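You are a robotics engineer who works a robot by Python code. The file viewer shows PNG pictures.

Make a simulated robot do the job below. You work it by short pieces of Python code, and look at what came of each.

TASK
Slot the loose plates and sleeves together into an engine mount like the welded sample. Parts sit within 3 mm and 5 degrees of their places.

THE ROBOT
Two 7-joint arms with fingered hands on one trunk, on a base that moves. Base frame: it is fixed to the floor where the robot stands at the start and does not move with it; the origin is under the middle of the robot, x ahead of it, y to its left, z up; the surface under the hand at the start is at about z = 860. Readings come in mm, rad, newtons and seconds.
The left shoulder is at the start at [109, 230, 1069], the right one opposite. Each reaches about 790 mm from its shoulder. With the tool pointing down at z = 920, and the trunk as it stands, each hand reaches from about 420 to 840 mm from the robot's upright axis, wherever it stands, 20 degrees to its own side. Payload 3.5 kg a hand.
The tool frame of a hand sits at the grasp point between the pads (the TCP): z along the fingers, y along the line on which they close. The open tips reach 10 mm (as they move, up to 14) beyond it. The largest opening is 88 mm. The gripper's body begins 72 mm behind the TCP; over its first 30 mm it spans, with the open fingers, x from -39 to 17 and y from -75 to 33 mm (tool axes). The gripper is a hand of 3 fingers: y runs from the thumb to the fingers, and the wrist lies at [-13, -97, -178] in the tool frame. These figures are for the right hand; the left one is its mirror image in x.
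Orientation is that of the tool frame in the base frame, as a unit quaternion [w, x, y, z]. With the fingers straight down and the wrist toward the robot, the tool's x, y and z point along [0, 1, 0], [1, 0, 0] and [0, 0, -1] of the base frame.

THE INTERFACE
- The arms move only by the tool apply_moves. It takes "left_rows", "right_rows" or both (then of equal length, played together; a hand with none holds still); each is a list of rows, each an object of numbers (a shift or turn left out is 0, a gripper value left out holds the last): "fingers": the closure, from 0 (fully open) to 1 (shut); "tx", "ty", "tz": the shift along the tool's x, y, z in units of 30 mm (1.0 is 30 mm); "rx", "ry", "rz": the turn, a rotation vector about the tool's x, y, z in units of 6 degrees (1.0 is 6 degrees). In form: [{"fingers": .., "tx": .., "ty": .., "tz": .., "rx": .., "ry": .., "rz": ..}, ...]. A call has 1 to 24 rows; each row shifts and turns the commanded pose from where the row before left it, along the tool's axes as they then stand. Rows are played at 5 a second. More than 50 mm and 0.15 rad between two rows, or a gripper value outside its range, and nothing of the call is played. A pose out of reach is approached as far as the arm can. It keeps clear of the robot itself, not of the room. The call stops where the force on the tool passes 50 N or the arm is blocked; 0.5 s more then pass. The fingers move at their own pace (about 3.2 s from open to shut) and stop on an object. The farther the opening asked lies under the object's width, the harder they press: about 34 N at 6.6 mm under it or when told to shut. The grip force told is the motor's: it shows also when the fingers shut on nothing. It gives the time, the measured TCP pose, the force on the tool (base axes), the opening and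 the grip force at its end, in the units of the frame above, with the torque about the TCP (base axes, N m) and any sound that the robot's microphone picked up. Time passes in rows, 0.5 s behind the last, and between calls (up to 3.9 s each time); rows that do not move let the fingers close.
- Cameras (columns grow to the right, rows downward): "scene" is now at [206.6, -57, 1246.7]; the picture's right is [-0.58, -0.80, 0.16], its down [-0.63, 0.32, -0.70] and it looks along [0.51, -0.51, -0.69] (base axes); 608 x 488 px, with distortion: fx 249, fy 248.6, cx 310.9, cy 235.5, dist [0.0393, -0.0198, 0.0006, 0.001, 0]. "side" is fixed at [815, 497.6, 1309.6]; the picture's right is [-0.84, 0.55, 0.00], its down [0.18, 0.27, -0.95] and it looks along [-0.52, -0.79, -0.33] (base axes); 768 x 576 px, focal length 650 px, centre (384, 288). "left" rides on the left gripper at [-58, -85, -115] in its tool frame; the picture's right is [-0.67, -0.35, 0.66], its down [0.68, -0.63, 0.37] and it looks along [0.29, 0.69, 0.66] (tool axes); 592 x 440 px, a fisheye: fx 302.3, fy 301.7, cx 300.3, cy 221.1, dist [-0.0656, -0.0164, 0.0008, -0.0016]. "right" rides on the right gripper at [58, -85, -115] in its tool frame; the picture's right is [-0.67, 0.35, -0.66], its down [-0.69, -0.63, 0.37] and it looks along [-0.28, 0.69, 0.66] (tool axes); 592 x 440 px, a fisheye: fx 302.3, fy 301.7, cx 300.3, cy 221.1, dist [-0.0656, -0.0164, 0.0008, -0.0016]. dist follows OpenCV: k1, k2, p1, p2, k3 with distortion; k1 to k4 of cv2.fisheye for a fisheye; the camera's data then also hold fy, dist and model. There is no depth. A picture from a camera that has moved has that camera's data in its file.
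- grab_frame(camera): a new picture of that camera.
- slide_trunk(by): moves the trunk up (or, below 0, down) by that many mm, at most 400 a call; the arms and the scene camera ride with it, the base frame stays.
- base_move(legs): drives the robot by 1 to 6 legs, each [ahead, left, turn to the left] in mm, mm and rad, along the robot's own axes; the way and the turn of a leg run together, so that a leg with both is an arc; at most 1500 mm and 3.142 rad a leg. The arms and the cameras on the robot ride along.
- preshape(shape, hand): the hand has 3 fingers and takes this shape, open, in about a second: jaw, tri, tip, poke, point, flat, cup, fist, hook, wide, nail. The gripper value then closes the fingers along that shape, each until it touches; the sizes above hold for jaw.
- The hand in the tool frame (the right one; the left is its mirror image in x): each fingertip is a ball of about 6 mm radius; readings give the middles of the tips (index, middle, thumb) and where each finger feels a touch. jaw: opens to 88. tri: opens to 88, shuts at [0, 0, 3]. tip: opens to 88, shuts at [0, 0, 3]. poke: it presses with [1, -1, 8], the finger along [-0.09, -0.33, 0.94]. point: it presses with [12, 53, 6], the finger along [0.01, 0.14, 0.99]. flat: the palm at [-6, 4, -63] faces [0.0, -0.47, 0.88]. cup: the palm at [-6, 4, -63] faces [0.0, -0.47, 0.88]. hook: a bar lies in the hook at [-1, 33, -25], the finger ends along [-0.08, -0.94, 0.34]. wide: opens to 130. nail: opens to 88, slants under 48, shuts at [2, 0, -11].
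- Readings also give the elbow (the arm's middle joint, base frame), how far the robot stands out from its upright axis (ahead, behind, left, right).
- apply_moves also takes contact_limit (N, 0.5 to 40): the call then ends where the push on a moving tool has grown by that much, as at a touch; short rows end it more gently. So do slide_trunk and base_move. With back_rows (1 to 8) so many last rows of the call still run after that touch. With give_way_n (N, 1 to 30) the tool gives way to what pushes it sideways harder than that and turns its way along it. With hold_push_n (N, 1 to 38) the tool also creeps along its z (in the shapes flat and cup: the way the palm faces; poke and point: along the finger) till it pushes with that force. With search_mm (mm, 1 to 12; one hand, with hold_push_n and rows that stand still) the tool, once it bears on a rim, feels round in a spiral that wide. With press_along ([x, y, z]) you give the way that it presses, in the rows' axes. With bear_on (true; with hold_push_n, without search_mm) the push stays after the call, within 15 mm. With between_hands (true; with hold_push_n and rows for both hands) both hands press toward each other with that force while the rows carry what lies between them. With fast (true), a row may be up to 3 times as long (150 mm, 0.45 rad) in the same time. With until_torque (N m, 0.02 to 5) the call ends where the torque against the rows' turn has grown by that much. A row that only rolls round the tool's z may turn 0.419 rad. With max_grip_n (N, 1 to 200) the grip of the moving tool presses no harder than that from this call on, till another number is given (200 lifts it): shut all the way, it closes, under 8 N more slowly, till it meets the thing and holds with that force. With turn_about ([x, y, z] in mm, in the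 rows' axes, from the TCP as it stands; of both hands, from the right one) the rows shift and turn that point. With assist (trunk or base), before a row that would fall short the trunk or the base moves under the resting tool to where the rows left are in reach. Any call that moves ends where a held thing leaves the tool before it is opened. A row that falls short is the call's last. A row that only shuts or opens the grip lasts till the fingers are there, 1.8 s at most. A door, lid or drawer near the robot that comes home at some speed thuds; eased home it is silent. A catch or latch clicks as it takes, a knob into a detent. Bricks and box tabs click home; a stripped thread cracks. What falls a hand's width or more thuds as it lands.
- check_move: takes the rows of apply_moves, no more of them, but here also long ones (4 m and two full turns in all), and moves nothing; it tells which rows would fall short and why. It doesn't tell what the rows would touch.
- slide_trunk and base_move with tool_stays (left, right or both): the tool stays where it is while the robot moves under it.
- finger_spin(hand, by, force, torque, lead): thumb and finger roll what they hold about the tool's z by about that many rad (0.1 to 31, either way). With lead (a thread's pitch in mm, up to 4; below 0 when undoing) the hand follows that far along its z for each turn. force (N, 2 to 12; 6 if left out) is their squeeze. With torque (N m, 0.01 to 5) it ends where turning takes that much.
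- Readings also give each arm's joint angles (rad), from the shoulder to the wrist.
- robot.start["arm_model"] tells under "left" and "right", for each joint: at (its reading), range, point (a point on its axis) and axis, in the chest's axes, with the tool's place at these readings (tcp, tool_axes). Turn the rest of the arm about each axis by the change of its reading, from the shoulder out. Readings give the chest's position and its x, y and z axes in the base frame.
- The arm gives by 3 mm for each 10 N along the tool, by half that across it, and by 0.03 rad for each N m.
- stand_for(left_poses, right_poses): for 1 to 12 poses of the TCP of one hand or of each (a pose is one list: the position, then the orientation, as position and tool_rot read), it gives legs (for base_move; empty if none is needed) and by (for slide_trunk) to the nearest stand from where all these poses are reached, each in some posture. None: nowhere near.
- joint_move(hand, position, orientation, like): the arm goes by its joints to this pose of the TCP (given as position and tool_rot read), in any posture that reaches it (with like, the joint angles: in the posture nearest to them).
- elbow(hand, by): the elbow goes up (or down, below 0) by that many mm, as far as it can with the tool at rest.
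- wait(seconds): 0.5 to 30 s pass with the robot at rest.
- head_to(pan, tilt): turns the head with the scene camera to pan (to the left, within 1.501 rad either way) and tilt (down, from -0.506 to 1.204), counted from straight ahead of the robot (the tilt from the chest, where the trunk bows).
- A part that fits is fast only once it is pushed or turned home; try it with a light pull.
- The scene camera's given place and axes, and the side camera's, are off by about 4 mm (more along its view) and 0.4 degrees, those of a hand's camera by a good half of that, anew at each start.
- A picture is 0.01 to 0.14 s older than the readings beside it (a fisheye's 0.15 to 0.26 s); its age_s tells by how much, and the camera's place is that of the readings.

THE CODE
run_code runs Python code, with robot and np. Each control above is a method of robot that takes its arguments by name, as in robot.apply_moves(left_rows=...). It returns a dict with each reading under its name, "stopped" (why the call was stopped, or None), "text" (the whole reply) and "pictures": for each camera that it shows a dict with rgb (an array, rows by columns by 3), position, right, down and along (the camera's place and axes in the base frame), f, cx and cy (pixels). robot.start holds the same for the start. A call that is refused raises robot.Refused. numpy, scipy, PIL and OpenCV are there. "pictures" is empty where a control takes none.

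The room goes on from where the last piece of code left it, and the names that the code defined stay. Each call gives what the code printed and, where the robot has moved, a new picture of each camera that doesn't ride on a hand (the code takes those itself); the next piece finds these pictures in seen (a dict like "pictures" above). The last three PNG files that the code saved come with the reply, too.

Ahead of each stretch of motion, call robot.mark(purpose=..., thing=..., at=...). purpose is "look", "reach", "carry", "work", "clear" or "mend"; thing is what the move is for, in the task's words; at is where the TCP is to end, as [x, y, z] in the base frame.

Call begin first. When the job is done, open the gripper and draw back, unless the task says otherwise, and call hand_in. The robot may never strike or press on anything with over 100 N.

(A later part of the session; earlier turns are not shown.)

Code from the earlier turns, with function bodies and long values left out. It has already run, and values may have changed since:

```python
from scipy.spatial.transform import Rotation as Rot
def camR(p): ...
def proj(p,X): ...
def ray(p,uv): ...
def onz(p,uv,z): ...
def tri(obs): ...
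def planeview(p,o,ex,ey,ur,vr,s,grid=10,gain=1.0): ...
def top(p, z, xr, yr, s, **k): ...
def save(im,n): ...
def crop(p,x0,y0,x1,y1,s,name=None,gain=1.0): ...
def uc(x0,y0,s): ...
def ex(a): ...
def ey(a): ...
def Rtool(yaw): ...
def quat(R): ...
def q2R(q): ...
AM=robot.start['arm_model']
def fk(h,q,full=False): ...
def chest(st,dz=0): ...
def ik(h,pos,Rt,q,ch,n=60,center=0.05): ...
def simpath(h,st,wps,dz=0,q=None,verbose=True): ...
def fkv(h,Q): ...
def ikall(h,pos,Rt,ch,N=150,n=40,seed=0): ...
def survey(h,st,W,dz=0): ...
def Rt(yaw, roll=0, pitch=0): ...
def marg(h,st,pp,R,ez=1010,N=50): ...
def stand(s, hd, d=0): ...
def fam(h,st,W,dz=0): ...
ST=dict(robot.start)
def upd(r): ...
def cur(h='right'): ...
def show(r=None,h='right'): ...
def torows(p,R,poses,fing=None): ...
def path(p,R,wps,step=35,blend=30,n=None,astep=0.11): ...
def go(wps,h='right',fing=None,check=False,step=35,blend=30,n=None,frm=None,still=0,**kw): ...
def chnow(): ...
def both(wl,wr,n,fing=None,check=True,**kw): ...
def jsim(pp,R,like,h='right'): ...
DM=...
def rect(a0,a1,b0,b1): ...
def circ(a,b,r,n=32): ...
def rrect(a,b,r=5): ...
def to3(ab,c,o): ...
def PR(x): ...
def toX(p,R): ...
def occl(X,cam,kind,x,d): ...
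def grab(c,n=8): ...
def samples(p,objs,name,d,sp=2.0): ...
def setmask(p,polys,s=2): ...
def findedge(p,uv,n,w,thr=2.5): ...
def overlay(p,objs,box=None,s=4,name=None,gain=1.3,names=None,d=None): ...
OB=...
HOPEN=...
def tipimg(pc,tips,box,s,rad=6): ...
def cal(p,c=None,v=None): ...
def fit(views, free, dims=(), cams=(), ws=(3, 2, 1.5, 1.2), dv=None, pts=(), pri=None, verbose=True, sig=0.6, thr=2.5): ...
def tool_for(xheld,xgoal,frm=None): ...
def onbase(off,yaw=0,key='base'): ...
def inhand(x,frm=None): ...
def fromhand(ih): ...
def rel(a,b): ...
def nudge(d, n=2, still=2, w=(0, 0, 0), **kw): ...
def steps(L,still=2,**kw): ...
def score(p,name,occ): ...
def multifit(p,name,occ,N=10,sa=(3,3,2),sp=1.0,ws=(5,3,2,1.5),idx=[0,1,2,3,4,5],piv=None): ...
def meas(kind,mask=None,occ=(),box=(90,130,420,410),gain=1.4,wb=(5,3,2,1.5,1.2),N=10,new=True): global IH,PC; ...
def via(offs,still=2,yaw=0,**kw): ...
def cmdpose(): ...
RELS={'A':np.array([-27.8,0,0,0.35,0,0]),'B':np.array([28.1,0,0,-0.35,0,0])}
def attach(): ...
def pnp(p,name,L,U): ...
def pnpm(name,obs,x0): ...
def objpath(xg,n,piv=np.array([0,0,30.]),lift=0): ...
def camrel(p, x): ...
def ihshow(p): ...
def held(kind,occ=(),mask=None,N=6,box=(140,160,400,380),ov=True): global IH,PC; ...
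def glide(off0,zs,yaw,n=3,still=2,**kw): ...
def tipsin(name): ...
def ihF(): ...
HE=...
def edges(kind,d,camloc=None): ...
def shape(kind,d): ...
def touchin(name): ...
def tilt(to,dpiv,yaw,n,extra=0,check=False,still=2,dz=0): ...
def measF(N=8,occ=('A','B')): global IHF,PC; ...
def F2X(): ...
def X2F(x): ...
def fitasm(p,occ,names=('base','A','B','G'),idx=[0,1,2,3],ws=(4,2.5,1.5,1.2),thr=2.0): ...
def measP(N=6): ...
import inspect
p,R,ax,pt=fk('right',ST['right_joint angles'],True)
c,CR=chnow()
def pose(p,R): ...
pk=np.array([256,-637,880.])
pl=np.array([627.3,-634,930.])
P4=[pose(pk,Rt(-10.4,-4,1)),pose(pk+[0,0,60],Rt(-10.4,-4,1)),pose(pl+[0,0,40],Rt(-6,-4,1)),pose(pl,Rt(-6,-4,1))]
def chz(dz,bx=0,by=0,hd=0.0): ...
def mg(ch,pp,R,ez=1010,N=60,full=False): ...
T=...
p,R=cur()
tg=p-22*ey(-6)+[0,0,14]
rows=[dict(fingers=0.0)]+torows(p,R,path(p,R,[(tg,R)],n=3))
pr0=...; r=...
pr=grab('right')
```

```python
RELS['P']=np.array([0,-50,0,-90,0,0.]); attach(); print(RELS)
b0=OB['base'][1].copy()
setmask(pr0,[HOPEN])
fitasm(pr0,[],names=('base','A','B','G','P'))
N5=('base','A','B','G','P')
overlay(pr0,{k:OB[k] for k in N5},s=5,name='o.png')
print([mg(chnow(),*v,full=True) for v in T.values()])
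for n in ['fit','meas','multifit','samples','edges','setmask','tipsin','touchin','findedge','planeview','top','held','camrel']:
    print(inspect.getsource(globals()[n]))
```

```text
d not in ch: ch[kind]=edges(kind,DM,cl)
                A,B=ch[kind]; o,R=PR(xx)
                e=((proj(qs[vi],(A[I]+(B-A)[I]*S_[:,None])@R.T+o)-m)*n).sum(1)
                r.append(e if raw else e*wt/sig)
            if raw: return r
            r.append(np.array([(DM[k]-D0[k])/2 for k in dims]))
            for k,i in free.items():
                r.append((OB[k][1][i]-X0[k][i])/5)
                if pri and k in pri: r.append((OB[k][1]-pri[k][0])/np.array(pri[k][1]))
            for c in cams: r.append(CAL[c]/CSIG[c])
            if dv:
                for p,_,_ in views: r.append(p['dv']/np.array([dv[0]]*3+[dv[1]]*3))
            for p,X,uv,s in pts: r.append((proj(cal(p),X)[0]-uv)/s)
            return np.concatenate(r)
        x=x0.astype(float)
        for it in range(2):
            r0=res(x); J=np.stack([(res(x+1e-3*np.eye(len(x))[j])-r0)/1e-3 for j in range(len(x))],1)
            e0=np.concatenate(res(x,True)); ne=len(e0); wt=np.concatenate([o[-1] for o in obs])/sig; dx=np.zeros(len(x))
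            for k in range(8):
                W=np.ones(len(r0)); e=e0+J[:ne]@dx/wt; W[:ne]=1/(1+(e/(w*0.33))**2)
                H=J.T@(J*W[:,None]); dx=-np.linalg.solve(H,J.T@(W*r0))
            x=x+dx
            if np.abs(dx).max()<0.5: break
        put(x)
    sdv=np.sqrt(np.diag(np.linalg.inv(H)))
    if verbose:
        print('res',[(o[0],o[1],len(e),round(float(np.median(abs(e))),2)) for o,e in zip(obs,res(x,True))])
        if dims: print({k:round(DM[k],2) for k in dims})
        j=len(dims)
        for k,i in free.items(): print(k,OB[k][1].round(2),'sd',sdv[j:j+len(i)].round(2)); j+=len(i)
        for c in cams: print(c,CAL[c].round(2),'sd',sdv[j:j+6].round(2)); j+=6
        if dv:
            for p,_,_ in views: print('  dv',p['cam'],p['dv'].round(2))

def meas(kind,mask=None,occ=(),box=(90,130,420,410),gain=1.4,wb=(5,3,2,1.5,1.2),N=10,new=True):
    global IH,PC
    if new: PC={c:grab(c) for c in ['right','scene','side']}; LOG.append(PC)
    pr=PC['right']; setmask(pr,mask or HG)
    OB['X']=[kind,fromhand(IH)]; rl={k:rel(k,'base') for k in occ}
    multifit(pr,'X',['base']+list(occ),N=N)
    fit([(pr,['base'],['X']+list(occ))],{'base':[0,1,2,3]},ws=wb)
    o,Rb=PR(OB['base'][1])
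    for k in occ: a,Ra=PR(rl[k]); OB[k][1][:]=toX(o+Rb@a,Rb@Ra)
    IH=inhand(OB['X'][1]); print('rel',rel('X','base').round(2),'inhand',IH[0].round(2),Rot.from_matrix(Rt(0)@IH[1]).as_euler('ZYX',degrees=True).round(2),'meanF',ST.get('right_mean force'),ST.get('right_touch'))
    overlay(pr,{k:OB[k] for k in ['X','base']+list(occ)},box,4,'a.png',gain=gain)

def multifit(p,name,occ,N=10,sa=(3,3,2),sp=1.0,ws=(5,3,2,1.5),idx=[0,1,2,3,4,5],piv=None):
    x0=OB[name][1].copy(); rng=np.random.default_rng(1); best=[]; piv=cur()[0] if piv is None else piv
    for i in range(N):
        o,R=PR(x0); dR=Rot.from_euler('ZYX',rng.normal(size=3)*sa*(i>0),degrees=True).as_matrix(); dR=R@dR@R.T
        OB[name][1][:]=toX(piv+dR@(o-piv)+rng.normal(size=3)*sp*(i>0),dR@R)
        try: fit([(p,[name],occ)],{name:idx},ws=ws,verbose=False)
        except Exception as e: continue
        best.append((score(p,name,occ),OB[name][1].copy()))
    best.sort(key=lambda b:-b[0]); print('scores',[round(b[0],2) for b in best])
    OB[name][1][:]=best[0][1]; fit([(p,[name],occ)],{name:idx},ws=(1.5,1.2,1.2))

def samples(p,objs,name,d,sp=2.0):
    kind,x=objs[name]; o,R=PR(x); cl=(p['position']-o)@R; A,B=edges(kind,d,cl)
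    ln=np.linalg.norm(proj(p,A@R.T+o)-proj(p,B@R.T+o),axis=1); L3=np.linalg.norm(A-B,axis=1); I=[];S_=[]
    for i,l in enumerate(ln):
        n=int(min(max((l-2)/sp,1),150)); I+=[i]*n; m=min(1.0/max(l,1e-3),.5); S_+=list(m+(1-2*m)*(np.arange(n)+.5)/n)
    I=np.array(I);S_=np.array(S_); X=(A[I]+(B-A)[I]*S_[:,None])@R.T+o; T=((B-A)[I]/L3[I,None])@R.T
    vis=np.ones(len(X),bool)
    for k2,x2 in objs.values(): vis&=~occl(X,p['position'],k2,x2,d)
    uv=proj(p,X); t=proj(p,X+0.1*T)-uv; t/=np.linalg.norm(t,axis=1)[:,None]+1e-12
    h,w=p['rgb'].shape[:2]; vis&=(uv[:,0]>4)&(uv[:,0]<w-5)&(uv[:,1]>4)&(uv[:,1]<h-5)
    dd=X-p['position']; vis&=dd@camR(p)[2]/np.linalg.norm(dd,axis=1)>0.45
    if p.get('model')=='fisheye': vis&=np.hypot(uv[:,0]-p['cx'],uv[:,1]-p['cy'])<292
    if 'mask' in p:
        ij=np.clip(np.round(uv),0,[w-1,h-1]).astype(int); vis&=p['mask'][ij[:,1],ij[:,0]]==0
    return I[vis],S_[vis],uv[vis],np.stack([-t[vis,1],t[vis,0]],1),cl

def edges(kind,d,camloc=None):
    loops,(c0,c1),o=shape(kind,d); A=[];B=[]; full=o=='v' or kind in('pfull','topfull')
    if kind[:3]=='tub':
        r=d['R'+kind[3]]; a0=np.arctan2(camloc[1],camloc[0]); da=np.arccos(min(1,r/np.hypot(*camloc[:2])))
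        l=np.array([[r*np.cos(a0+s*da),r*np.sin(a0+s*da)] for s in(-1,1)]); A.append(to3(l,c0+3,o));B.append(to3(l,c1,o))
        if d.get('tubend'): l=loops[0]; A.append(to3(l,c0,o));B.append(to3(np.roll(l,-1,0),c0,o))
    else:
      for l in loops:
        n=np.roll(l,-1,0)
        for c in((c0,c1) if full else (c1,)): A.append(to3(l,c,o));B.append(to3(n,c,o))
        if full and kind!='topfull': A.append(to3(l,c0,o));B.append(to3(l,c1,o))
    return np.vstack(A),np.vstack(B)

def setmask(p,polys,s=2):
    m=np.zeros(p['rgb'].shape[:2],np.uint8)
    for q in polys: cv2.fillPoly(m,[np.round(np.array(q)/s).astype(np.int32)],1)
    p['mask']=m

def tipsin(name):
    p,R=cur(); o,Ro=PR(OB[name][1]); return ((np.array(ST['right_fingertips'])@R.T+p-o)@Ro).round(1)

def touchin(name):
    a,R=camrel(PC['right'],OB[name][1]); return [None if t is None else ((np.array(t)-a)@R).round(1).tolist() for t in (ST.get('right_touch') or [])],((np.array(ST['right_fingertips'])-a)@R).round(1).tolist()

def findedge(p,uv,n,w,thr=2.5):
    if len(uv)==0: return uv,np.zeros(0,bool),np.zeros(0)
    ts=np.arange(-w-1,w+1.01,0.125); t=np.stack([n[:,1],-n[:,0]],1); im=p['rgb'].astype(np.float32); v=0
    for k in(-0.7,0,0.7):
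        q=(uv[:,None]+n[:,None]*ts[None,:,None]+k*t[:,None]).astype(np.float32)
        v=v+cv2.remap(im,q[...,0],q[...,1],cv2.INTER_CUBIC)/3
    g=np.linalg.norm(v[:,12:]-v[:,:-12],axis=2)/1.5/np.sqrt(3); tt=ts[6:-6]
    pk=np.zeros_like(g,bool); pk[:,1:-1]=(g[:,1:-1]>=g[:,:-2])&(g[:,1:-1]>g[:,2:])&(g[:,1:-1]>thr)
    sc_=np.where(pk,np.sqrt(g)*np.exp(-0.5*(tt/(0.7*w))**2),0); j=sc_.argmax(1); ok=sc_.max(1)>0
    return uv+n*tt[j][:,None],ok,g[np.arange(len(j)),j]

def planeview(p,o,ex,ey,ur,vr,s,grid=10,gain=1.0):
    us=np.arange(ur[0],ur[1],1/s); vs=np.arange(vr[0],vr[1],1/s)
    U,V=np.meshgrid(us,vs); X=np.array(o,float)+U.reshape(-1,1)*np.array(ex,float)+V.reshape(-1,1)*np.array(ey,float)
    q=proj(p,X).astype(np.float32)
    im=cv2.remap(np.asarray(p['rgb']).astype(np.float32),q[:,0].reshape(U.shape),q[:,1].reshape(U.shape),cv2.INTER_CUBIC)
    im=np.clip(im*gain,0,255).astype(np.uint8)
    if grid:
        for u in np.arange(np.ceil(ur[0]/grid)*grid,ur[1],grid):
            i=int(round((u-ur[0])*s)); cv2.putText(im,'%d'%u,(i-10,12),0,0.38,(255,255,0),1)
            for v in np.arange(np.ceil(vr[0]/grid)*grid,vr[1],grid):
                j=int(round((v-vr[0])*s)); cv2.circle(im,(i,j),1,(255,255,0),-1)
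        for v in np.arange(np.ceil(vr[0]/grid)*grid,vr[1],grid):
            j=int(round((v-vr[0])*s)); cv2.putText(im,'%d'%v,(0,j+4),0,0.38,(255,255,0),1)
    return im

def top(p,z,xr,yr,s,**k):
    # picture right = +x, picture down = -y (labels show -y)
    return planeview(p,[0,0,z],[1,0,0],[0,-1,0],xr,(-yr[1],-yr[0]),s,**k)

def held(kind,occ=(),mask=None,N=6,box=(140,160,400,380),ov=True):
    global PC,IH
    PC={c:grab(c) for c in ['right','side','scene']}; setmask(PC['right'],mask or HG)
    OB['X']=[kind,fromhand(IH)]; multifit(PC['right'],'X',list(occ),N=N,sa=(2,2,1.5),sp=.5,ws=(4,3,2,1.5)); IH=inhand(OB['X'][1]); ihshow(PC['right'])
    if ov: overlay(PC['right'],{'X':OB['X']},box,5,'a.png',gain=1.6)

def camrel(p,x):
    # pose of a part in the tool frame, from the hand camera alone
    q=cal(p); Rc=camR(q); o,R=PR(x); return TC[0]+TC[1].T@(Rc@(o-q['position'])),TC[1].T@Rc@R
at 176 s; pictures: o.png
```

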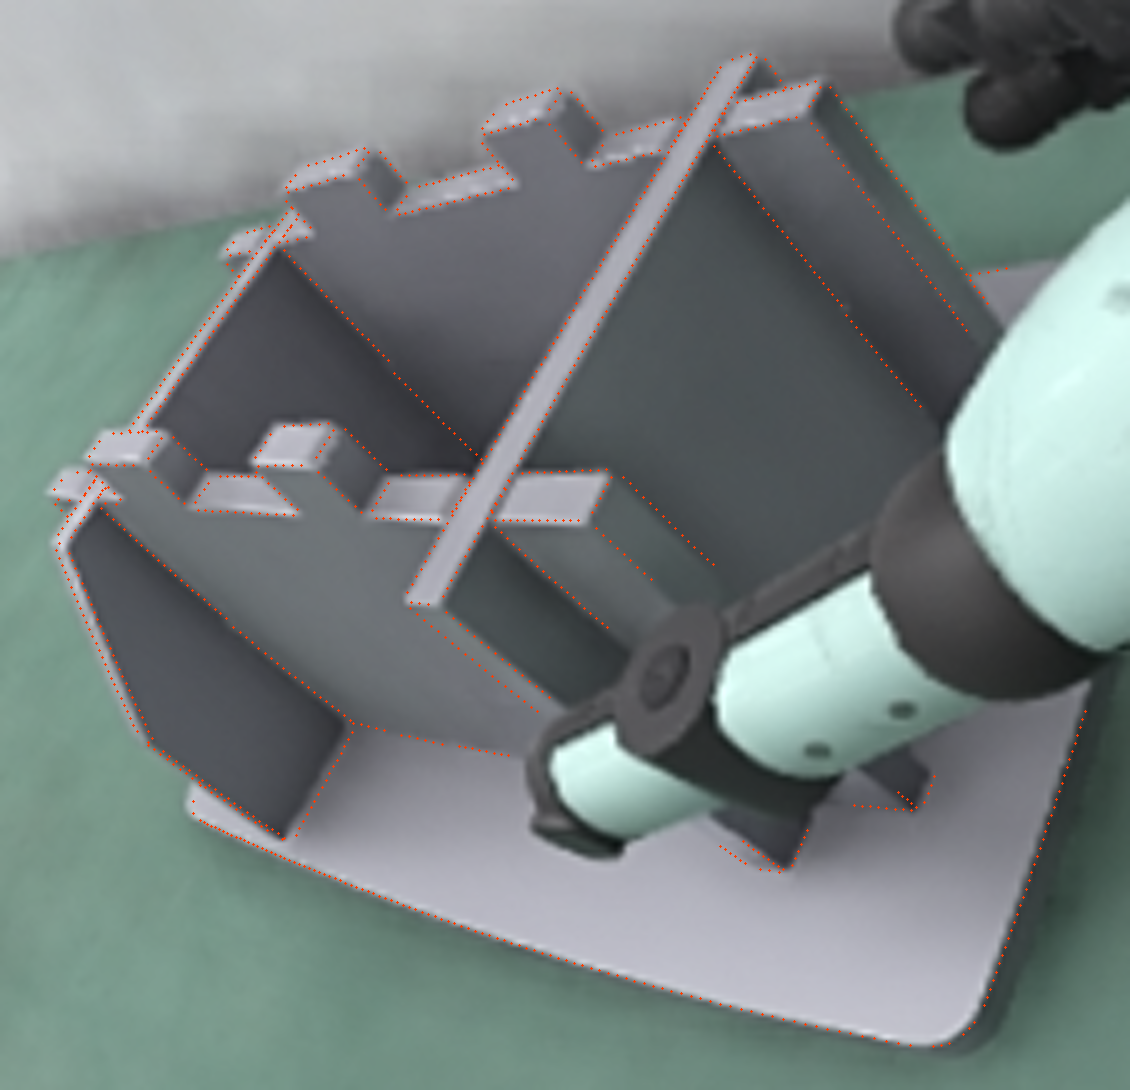

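```python
print(RELS, OB['base'][1].round(2), b0.round(2))
for k,v in T.items(): print(k,mg(chnow(),*v,full=True))
# centre of mass of the top plate
A=80*120; holes=[(np.pi*16.3**2,20),(np.pi*11.3**2,-22),(2*6.4*22.4,23),(2*6.4*14.4,-25)]
print('com y',-sum(a*y for a,y in holes)/(A-sum(a for a,y in holes)),'mass',(A-sum(a for a,y in holes))*6*7.85e-6)
Rg=Rt(-10.4,-2,1.2)
g=onbase([0,-2.1,-1.0],key='top')[:3]; print(g)
go([([430,-665,1060],Rt(-9,30,0)),([290,-642,975],Rg),(g+[0,0,32],Rg)],check=True,step=42,n=20)
```

```text
{'A': array([-27.8 ,   0.  ,   0.  ,   0.35,   0.  ,   0.  ]), 'B': array([28.1 ,  0.  ,  0.  , -0.35,  0.  ,  0.  ]), 'G': array([  0.,  50.,   0., -90.,   0.,   0.]), 'P': array([  0., -50.,   0., -90.,   0.,   0.])} [ 626.53 -634.56  865.8    -5.97   -0.2    -0.2 ] [ 626.6  -632.41  865.22   -5.89   -0.2    -0.2 ]
pk (np.float64(0.16), array([-0.14,  0.72, -0.43,  2.35,  0.52, -1.7 ,  1.41]), array([ -61., -802., 1021.]))
pk+ (np.float64(0.03), array([-0.01,  0.9 , -0.46,  2.49,  0.76, -1.9 ,  1.65]), array([ -20., -839., 1056.]))
pl (np.float64(0.71), array([ 1.37,  0.63, -1.69,  0.74,  1.48, -0.74,  0.99]), array([ 270., -688., 1216.]))
s1 (np.float64(0.5), array([ 0.94,  1.18, -1.24,  2.01,  0.97, -1.37,  1.87]), array([ 159., -845., 1203.]))
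s2 (np.float64(0.54), array([ 0.18,  0.77, -0.1 ,  1.98,  0.97, -1.63,  1.08]), array([  36., -815., 1042.]))
s1p (np.float64(0.89), array([ 1.49,  0.75, -1.57,  0.92,  1.59, -0.94,  1.03]), array([ 268., -709., 1267.]))
com y -1.2485627280499616 mass 0.3717659652789429
[ 255.56923787 -637.78153302  881.42871634]
20 every row is in reach
right fingertips at the last pose, as now bent (base frame): [[306.0, -642.0, 913.0], [303.0, -656.0, 913.0], [207.0, -628.0, 912.0]]
at 176 s; pictures: scene, side
```

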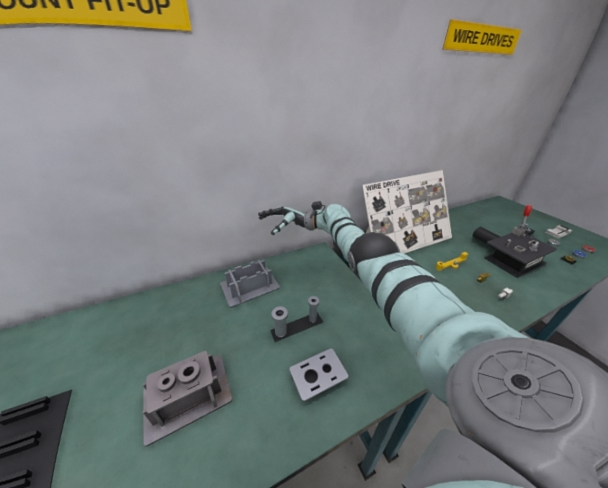

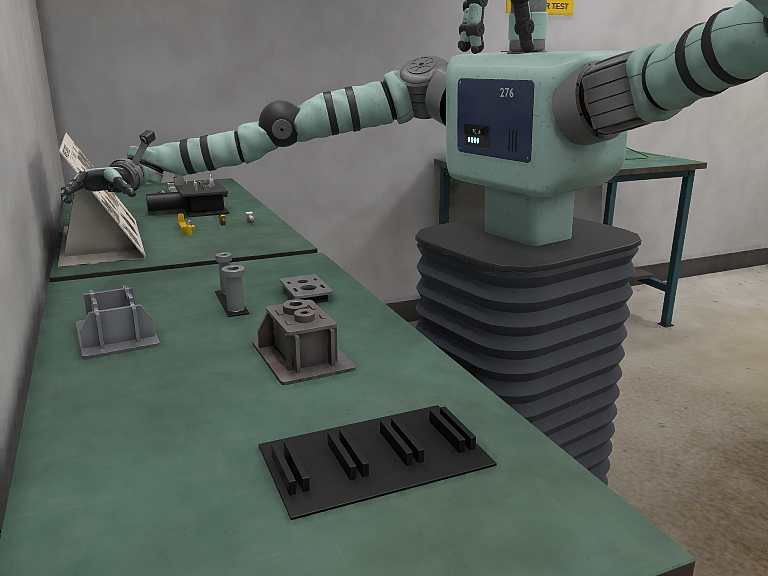

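```python
Rg=Rt(-10.4,-4,1.1)
g=onbase([0,-0.3,-3.0],key='top')[:3]; print(g)
wps=[([440,-668,1060],Rt(-9,28,0)),([310,-646,975],Rg),(g+[3,0,28],Rg)]
p,R=cur(); q=np.array(ST['right_joint angles'])
for pp,RR in path(p,R,wps,42,30,20):
    q,e,ea,el=ik('right',pp,RR,q,chnow()); print(pp.round(),q.round(2),round(e,1),el.round())
r=go(wps,check=True,step=42,n=20)
if 'every row' in r['text']:
    robot.mark(purpose='reach',thing='top plate',at=[float(v) for v in g])
    go(wps,step=42,n=20,still=2)
    PC={c:grab(c) for c in ['right','scene','side']}
    save(crop(PC['right'],0,0,592,440,2),'r.png')
```

```text
[ 255.89293622 -636.01087795  879.42871634]
[ 606. -703. 1092.] [ 2.95  1.36 -0.35  0.05  1.21 -0.83 -2.98] 971.0 [ -15. -798. 1518.]
[ 594. -701. 1090.] [-1.13  2.55  1.37  0.05  2.82 -2.54 -2.98] 446.3 [ 147. -788. 1402.]
[ 576. -697. 1086.] [-1.13  2.55  1.51  0.05  2.53 -2.19 -2.98] 449.8 [ 146. -786. 1406.]
[ 557. -693. 1083.] [-1.13  2.55  1.65  0.05  2.36 -1.95 -2.98] 460.1 [ 144. -785. 1410.]
[ 539. -689. 1079.] [-0.3   2.55  1.75  0.05  2.2  -1.88 -2.98] 727.0 [  27. -757. 1510.]
[ 521. -685. 1076.] [ 1.79  2.55  1.67  0.05  1.89 -1.89 -2.98] 1105.7 [-217. -828. 1304.]
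[ 503. -681. 1072.] [ 2.95  2.55  2.09  0.05  2.84 -2.84 -0.34] 834.8 [ -59. -870. 1161.]
[ 485. -678. 1069.] [ 2.95  2.55  2.06  0.05  2.84 -2.84 -0.44] 824.8 [ -60. -870. 1160.]
[ 467. -674. 1065.] [ 2.95  2.55  2.05  0.05  2.84 -2.84 -0.54] 813.2 [ -61. -870. 1160.]
[ 449. -670. 1061.] [ 2.95  2.55  2.05  0.05  2.84 -2.84 -0.63] 801.5 [ -61. -870. 1160.]
[ 429. -666. 1052.] [ 2.95  2.55  2.04  0.05  2.84 -2.84 -0.72] 788.5 [ -61. -870. 1160.]
[ 408. -663. 1039.] [ 2.95  2.55  2.04  0.05  2.84 -2.84 -0.81] 774.6 [ -61. -870. 1160.]
[ 386. -659. 1025.] [ 2.95  2.55  2.04  0.05  2.84 -2.84 -0.89] 760.9 [ -61. -870. 1160.]
[ 365. -655. 1011.] [ 2.95  2.55  2.04  0.05  2.84 -2.84 -0.97] 747.5 [ -61. -870. 1160.]
[ 344. -652.  997.] [ 2.95  2.55  2.04  0.05  2.84 -2.84 -1.06] 734.5 [ -61. -870. 1160.]
[ 322. -648.  983.] [ 2.95  2.55  2.05  0.05  2.84 -2.84 -1.14] 721.7 [ -61. -870. 1160.]
[ 301. -644.  962.] [ 2.95  2.55  2.05  0.05  2.84 -2.84 -1.18] 710.1 [ -61. -870. 1160.]
[ 280. -640.  935.] [ 2.95  2.55  2.05  0.05  2.84 -2.84 -1.19] 700.7 [ -60. -870. 1160.]
[ 266. -637.  917.] [ 2.95  2.55  2.06  0.05  2.84 -2.84 -1.19] 695.3 [ -60. -870. 1160.]
[ 259. -636.  907.] [ 2.95  2.55  2.06  0.05  2.84 -2.84 -1.19] 692.9 [ -60. -870. 1160.]
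20 every row is in reach
right fingertips at the last pose, as now bent (base frame): [[310.0, -640.0, 907.0], [307.0, -655.0, 907.0], [210.0, -627.0, 906.0]]
t 181.6 stop None pos [ 260.6 -636.9  910.3] yaw -10.3 zax [ 0.006 -0.073 -0.997] F [-0.5, 0.6, -0.6] T [0.05, 0.03, -0.02] gap 88.0 grip 0.1 
   q [-0.023, 0.885, -0.49, 2.435, 0.682, -1.831, 1.62] elbow [-24.3, -835.8, 1049.3] tips [[5.0, 50.0, 2.8], [-10.3, 50.5, 2.5], [-0.2, -49.7, 0.5]]
at 182 s; pictures: scene, side, r.png
```

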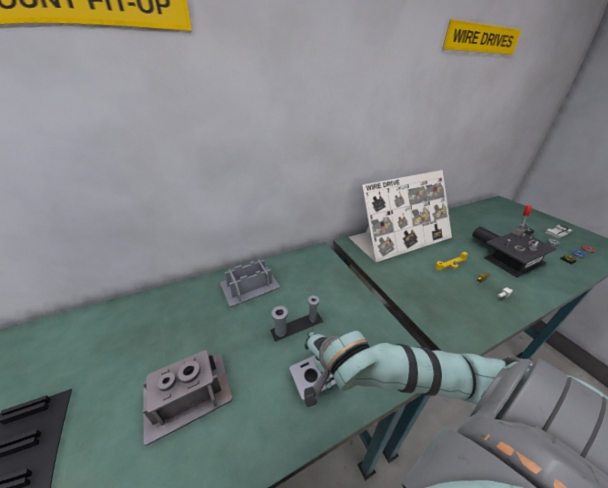

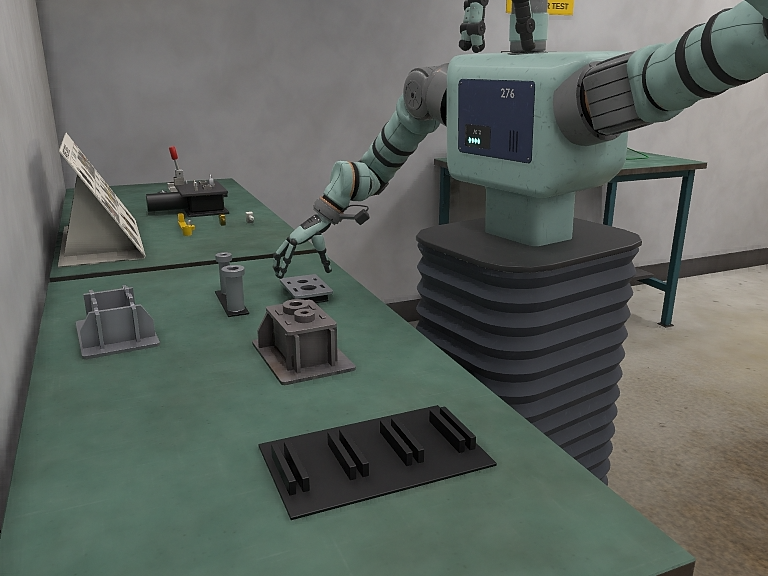

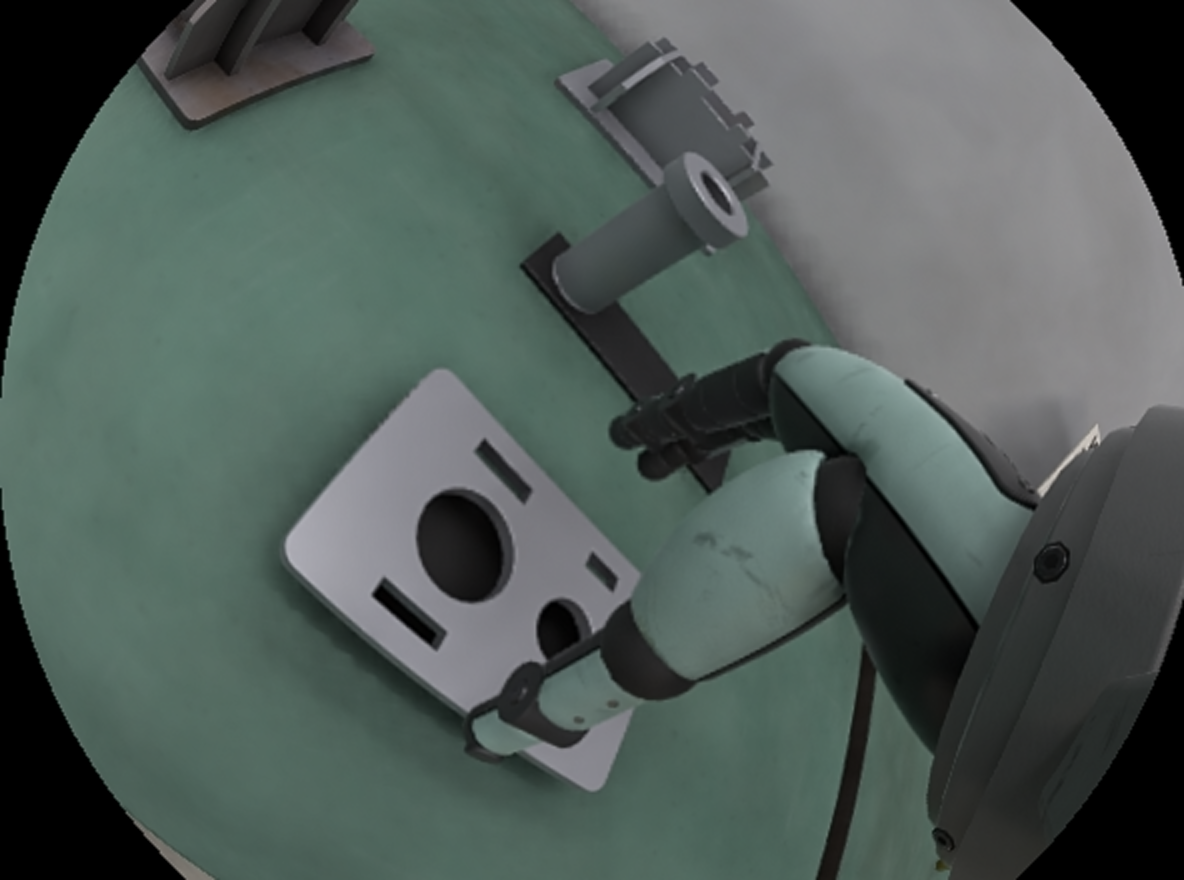

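```python
pr=PC['right']; setmask(pr,[HOPEN]); PTOP0=pr; print(OB['top'])
OB['top'][0]='top'
fit([(pr,['top'],[])],{'top':[0,1,2,3]},ws=(7,5,3,2,1.5))
OB['top'][0]='topfull'
fit([(pr,['top'],[])],{'top':[0,1,2,3,4,5]},ws=(2,1.5,1.2))
overlay(pr,{'top':OB['top']},s=5,name='o.png')
print(tipsin('top'),touchin('top')); fr=cmdpose(); print(fr[0])
print(ST['chest position'])
```

```text
['top', array([ 255.94688595, -635.71576877,  882.42871634,  -10.35999877,    0.        ,    0.        ])]
res [(0, 'top', 364, 0.12)]
top [ 257.19 -637.02  881.84  -10.42    0.      0.  ] sd [0.05 0.05 0.09 0.05]
res [(0, 'top', 527, 0.09)]
top [ 257.23 -637.15  881.76  -10.46    0.     -0.01] sd [0.06 0.05 0.12 0.06 0.11 0.12]
[[ 53.3   5.7  26.4]
 [ 53.8  -9.5  27.7]
 [-46.4   0.5  27.1]] ([[44.7, 8.2, 27.9], [44.5, -6.2, 26.5], [-37.1, 3.1, 28.8]], [[53.6, 7.4, 25.7], [54.1, -7.9, 27.1], [-46.1, 2.0, 26.2]])
cmd offset [-1.3  1.7 -2.4] [ 0.11 -0.23 -0.07] [1400. 1400. 1400.]
[ 259.27574751 -635.22397522  907.91777624]
[-79.1, -370.5, 1253.6]
at 182 s; pictures: scene, side, o.png
```

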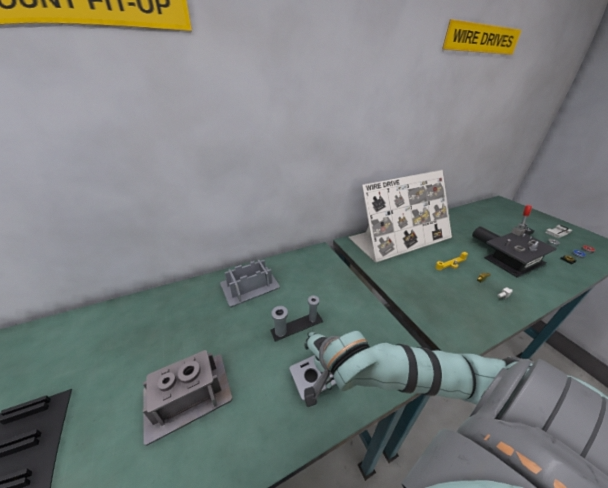

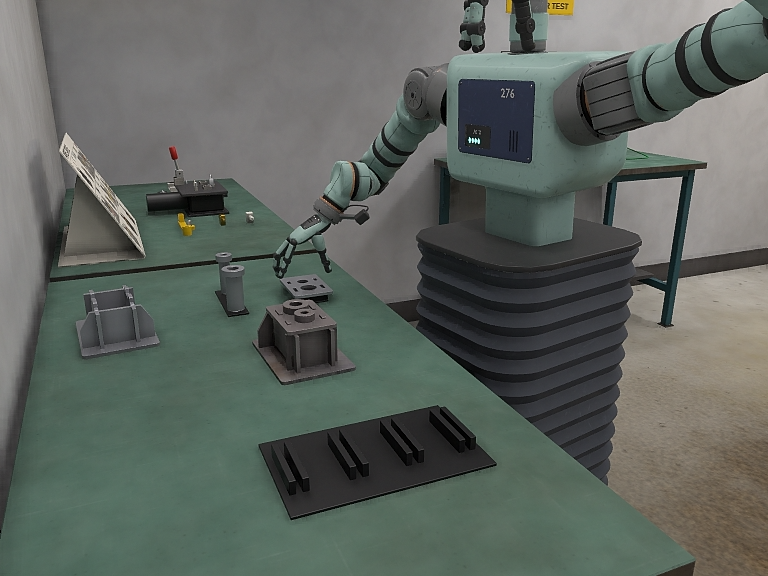

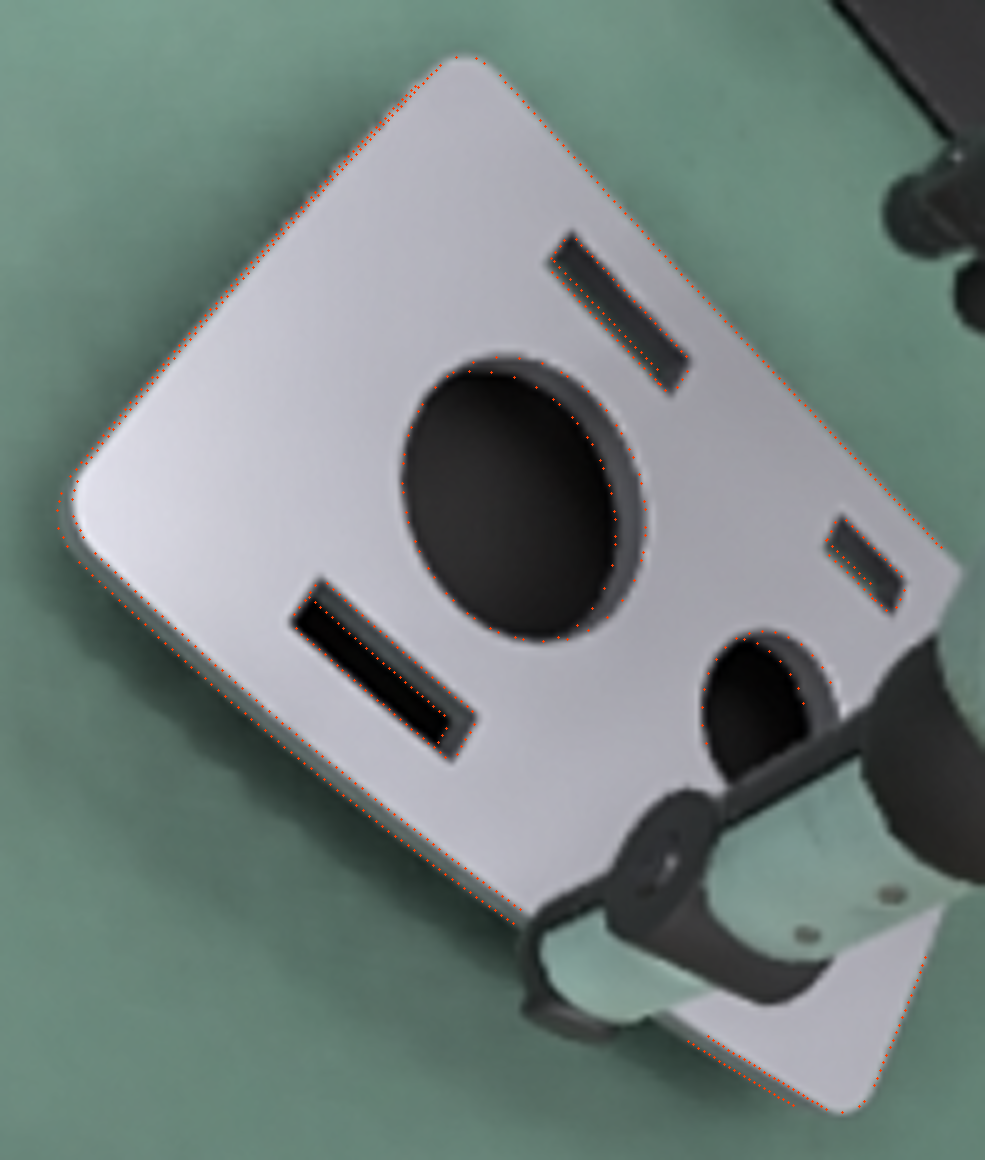

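```python
p,R=cur(); Ro=PR(OB['top'][1])[1]
R2=Rot.from_rotvec(Ro@[0,0,0],degrees=True).as_matrix()@R
go([(p+Ro@[-3.5,-1.5,-14],R),(p+Ro@[-3.6,-1.5,-31.3],R)],n=6,blend=5,still=2,contact_limit=5)
PC={c:grab(c) for c in ['right','scene','side']}
pr=PC['right']; setmask(pr,[HOPEN]); PTOP1=pr
fit([(pr,['top'],[])],{'top':[0,1,2,3,4,5]},ws=(5,3,2,1.5,1.2))
overlay(pr,{'top':OB['top']},box=(120,120,400,400),s=4,name='o.png')
print(tipsin('top'),touchin('top')[1])
```

```text
t 183.9 stop None pos [ 255.6 -637.6  876.5] yaw -10.3 zax [ 0.006 -0.073 -0.997] F [0.1, -1.0, 0.6] T [-0.01, -0.01, -0.02] gap 85.6 grip 0.1 
   q [-0.054, 0.892, -0.564, 2.363, 0.543, -1.693, 1.606] elbow [-32.4, -837.6, 1048.4] tips [[6.3, 50.3, 2.5], [-10.3, 50.5, 2.5], [-0.2, -49.7, 0.5]]
res [(0, 'top', 511, 0.18)]
top [ 257.83 -636.5   881.94  -10.57   -0.15   -0.22] sd [0.06 0.05 0.09 0.05 0.09 0.1 ]
[[ 48.3   4.8  -7.5]
 [ 48.6 -11.7  -6.4]
 [-51.7  -1.9  -6.8]] [[49.3, 6.5, -7.8], [49.5, -10.1, -6.7], [-50.7, -0.2, -7.3]]
at 184 s; pictures: scene, side, o.png
```

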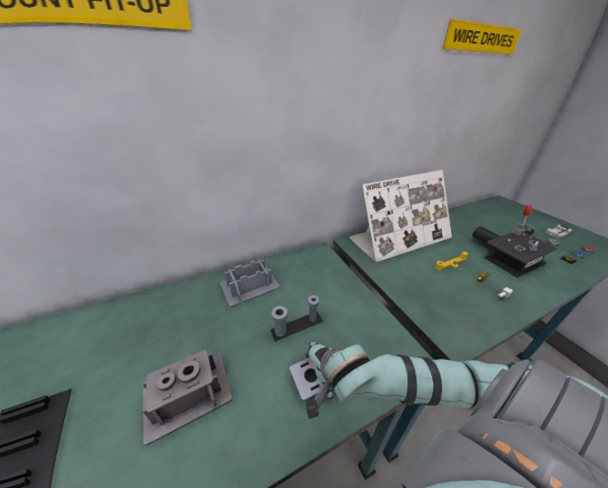

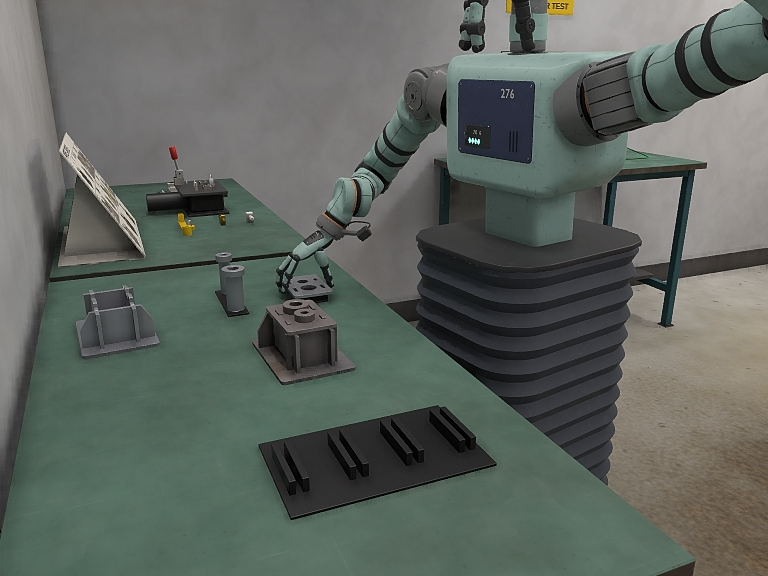

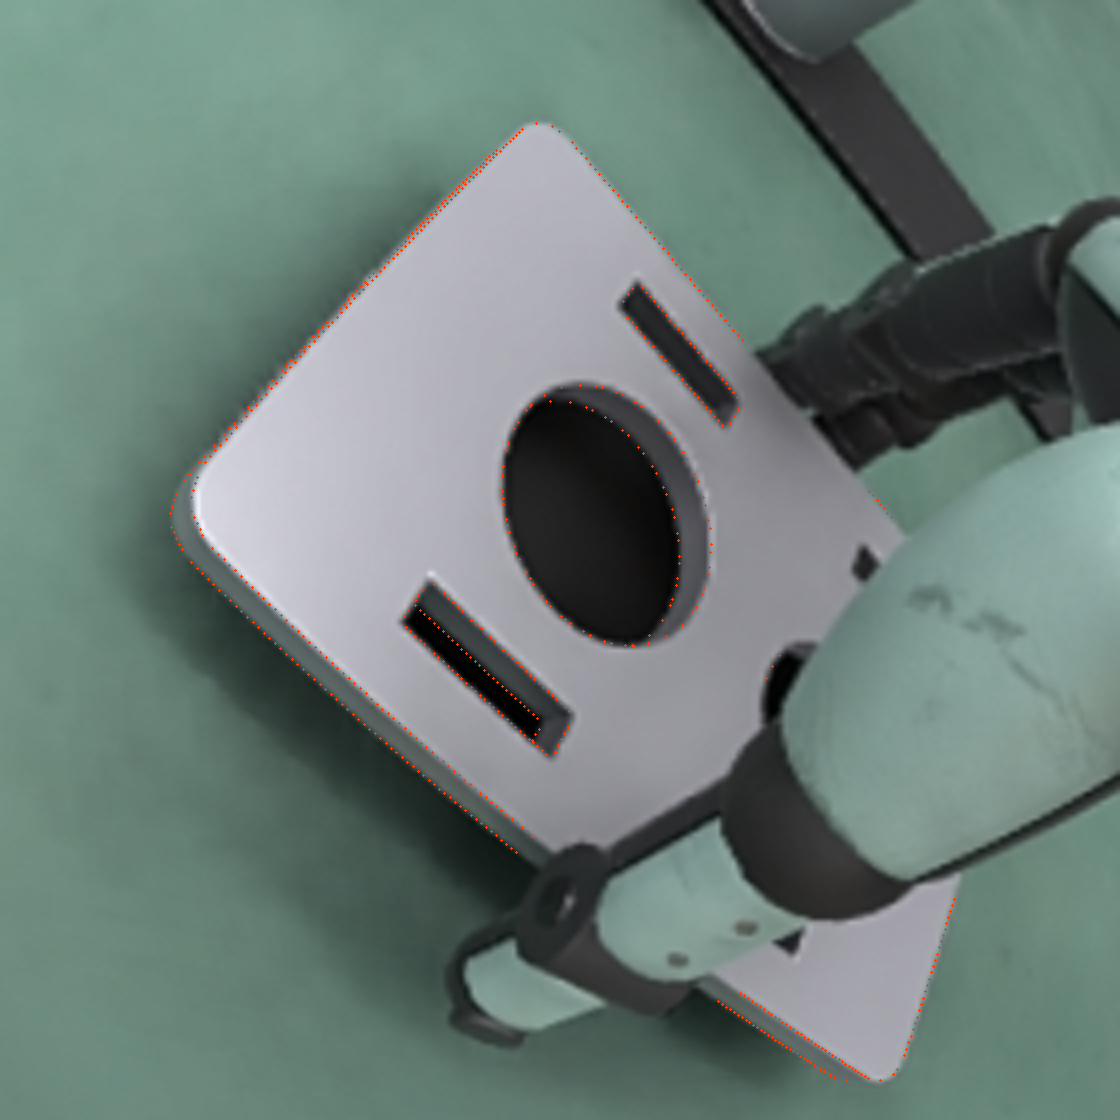

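```python
r=upd(robot.apply_moves(right_rows=[dict(fingers=1.0),{},{}],max_grip_n=15)); show(); print(r.get('right_touch'),r.get('right_mean force'))
PC={c:grab(c) for c in ['right','scene','side']}
pr=PC['right']; setmask(pr,HE)
fit([(pr,['top'],[])],{'top':[0,1,2,3,4,5]},ws=(5,3,2,1.5,1.2))
overlay(pr,{'top':OB['top']},box=(120,120,400,400),s=4,name='o.png')
print(touchin('top'))
```

```text
t 185.3 stop None pos [ 255.3 -637.5  876.4] yaw -10.2 zax [ 0.006 -0.07  -0.998] F [0.7, 0.0, -0.8] T [0.03, 0.09, -0.05] gap 75.2 grip 15.1 
   q [-0.054, 0.89, -0.562, 2.363, 0.548, -1.695, 1.606] elbow [-32.4, -837.6, 1048.4] tips [[4.5, 45.0, 3.4], [-10.4, 45.3, 2.5], [-0.1, -43.0, 2.9]]
[[5.8, 42.1, -3.9], [-10.2, 40.9, 2.2], [1.1, -38.2, -2.9]] [0.77, -0.3, 0.2]
res [(0, 'top', 537, 0.17)]
top [ 256.   -637.1   882.59  -10.46   -0.51   -0.09] sd [0.06 0.05 0.08 0.05 0.1  0.1 ]
([[42.3, 6.2, -2.3], [41.2, -10.1, -7.4], [-38.0, 1.3, -4.0]], [[45.3, 4.5, -9.5], [45.6, -10.3, -7.6], [-42.7, -0.3, -9.8]])
at 185 s; pictures: scene, side, o.png
```

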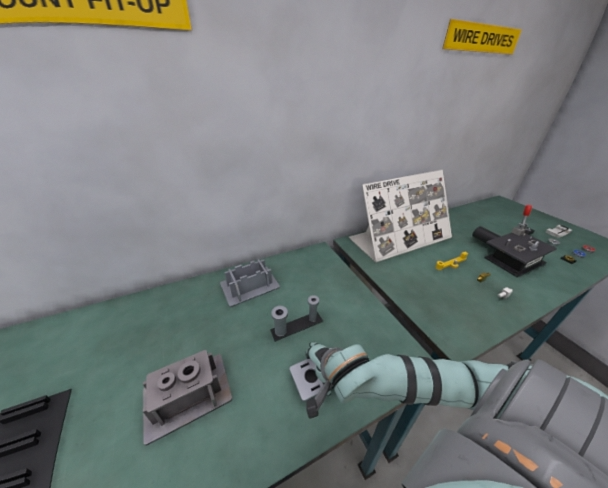

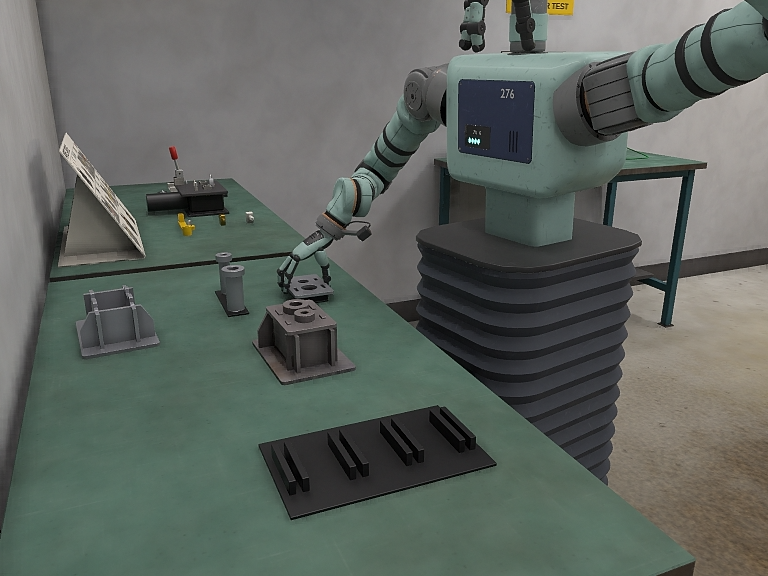

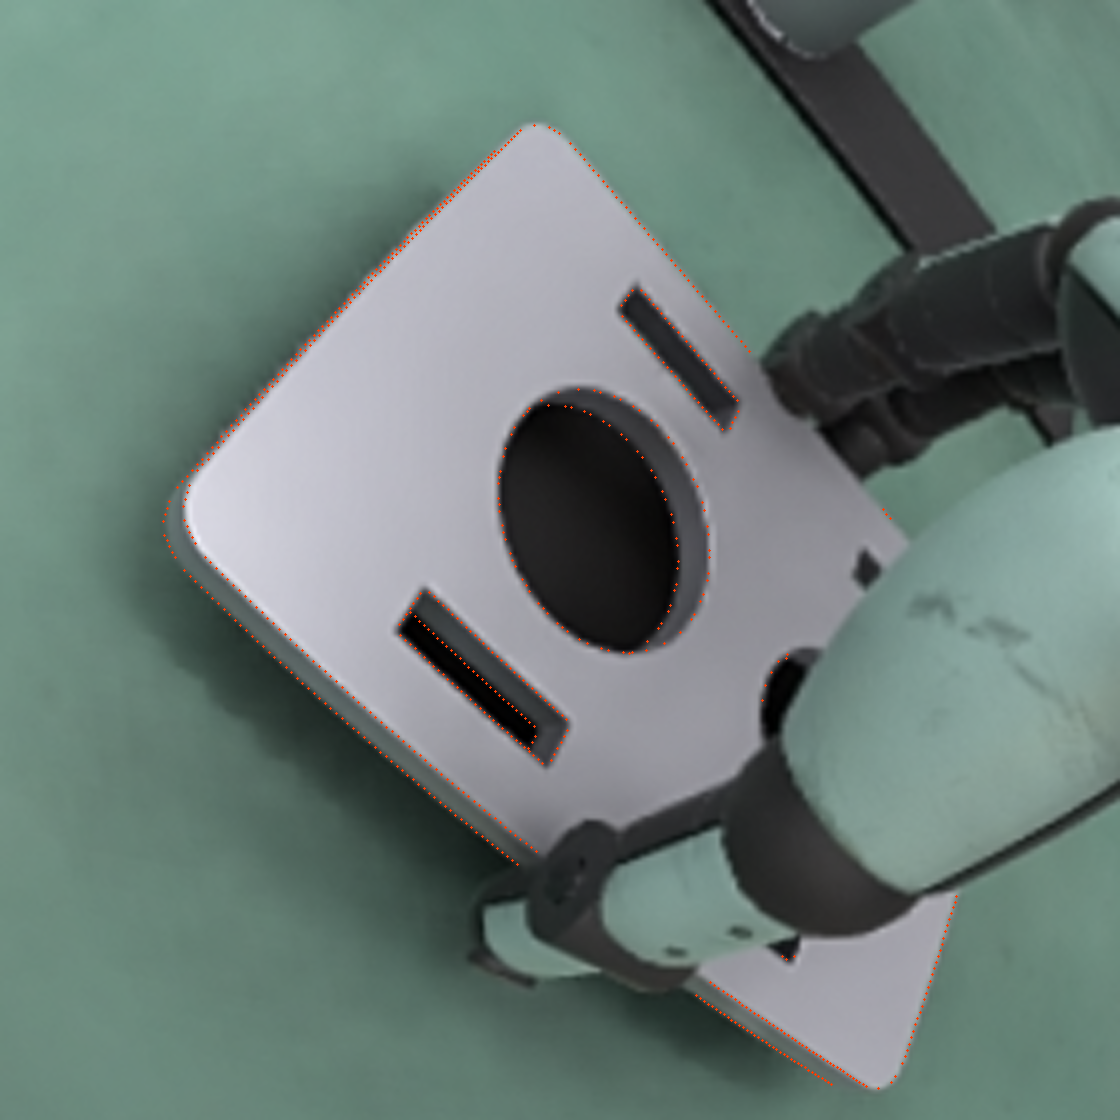

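```python
IH=inhand(OB['top'][1]); OB['X']=['topfull',OB['top'][1].copy()]
OB['base'][1][:]=[627.2,-633,865.7,-5.95,-0.2,-0.2]; attach()
tg=tool_for(OB['X'][1],onbase([0,0,66]))
robot.mark(purpose='carry',thing='top plate',at=[float(v) for v in tg[0]])
p,R=cur()
go([(p+[1,0,16],R)],n=4,still=2)
def chk(kind='topfull',mask=HE,box=(120,120,400,400)):
    global PC,IH
    PC={c:grab(c) for c in ['right','scene','side']}; pr=PC['right']; setmask(pr,mask)
    OB['X']=[kind,fromhand(IH)]
    fit([(pr,['X'],[])],{'X':[0,1,2,3,4,5]},ws=(7,5,3,2,1.5,1.2)); IH=inhand(OB['X'][1])
    overlay(pr,{'X':OB['X']},box=box,s=4,name='o.png'); print(touchin('X'),ST.get('right_mean force'))
chk()
```

```text
t 186.6 stop None pos [ 258.5 -637.3  893.2] yaw -10.3 zax [ 0.009 -0.073 -0.997] F [-0.2, -0.8, -3.4] T [0.02, 0.0, 0.03] gap 75.2 grip 14.7 
   q [-0.042, 0.887, -0.531, 2.403, 0.609, -1.763, 1.613] elbow [-29.9, -832.8, 1046.4] tips [[4.5, 45.0, 3.4], [-10.4, 45.3, 2.5], [-0.1, -43.0, 2.9]]
res [(0, 'X', 551, 0.19)]
X [ 258.06 -636.7   898.63  -10.22   -1.21   -0.84] sd [0.06 0.05 0.09 0.05 0.1  0.1 ]
([[41.3, 6.4, -2.6], [40.6, -10.3, -7.0], [-38.8, 0.4, -2.4]], [[45.1, 4.4, -9.5], [45.3, -10.4, -7.8], [-42.9, -0.0, -9.0]]) [-0.17, 0.02, -3.79]
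at 187 s; pictures: scene, side, o.png
```

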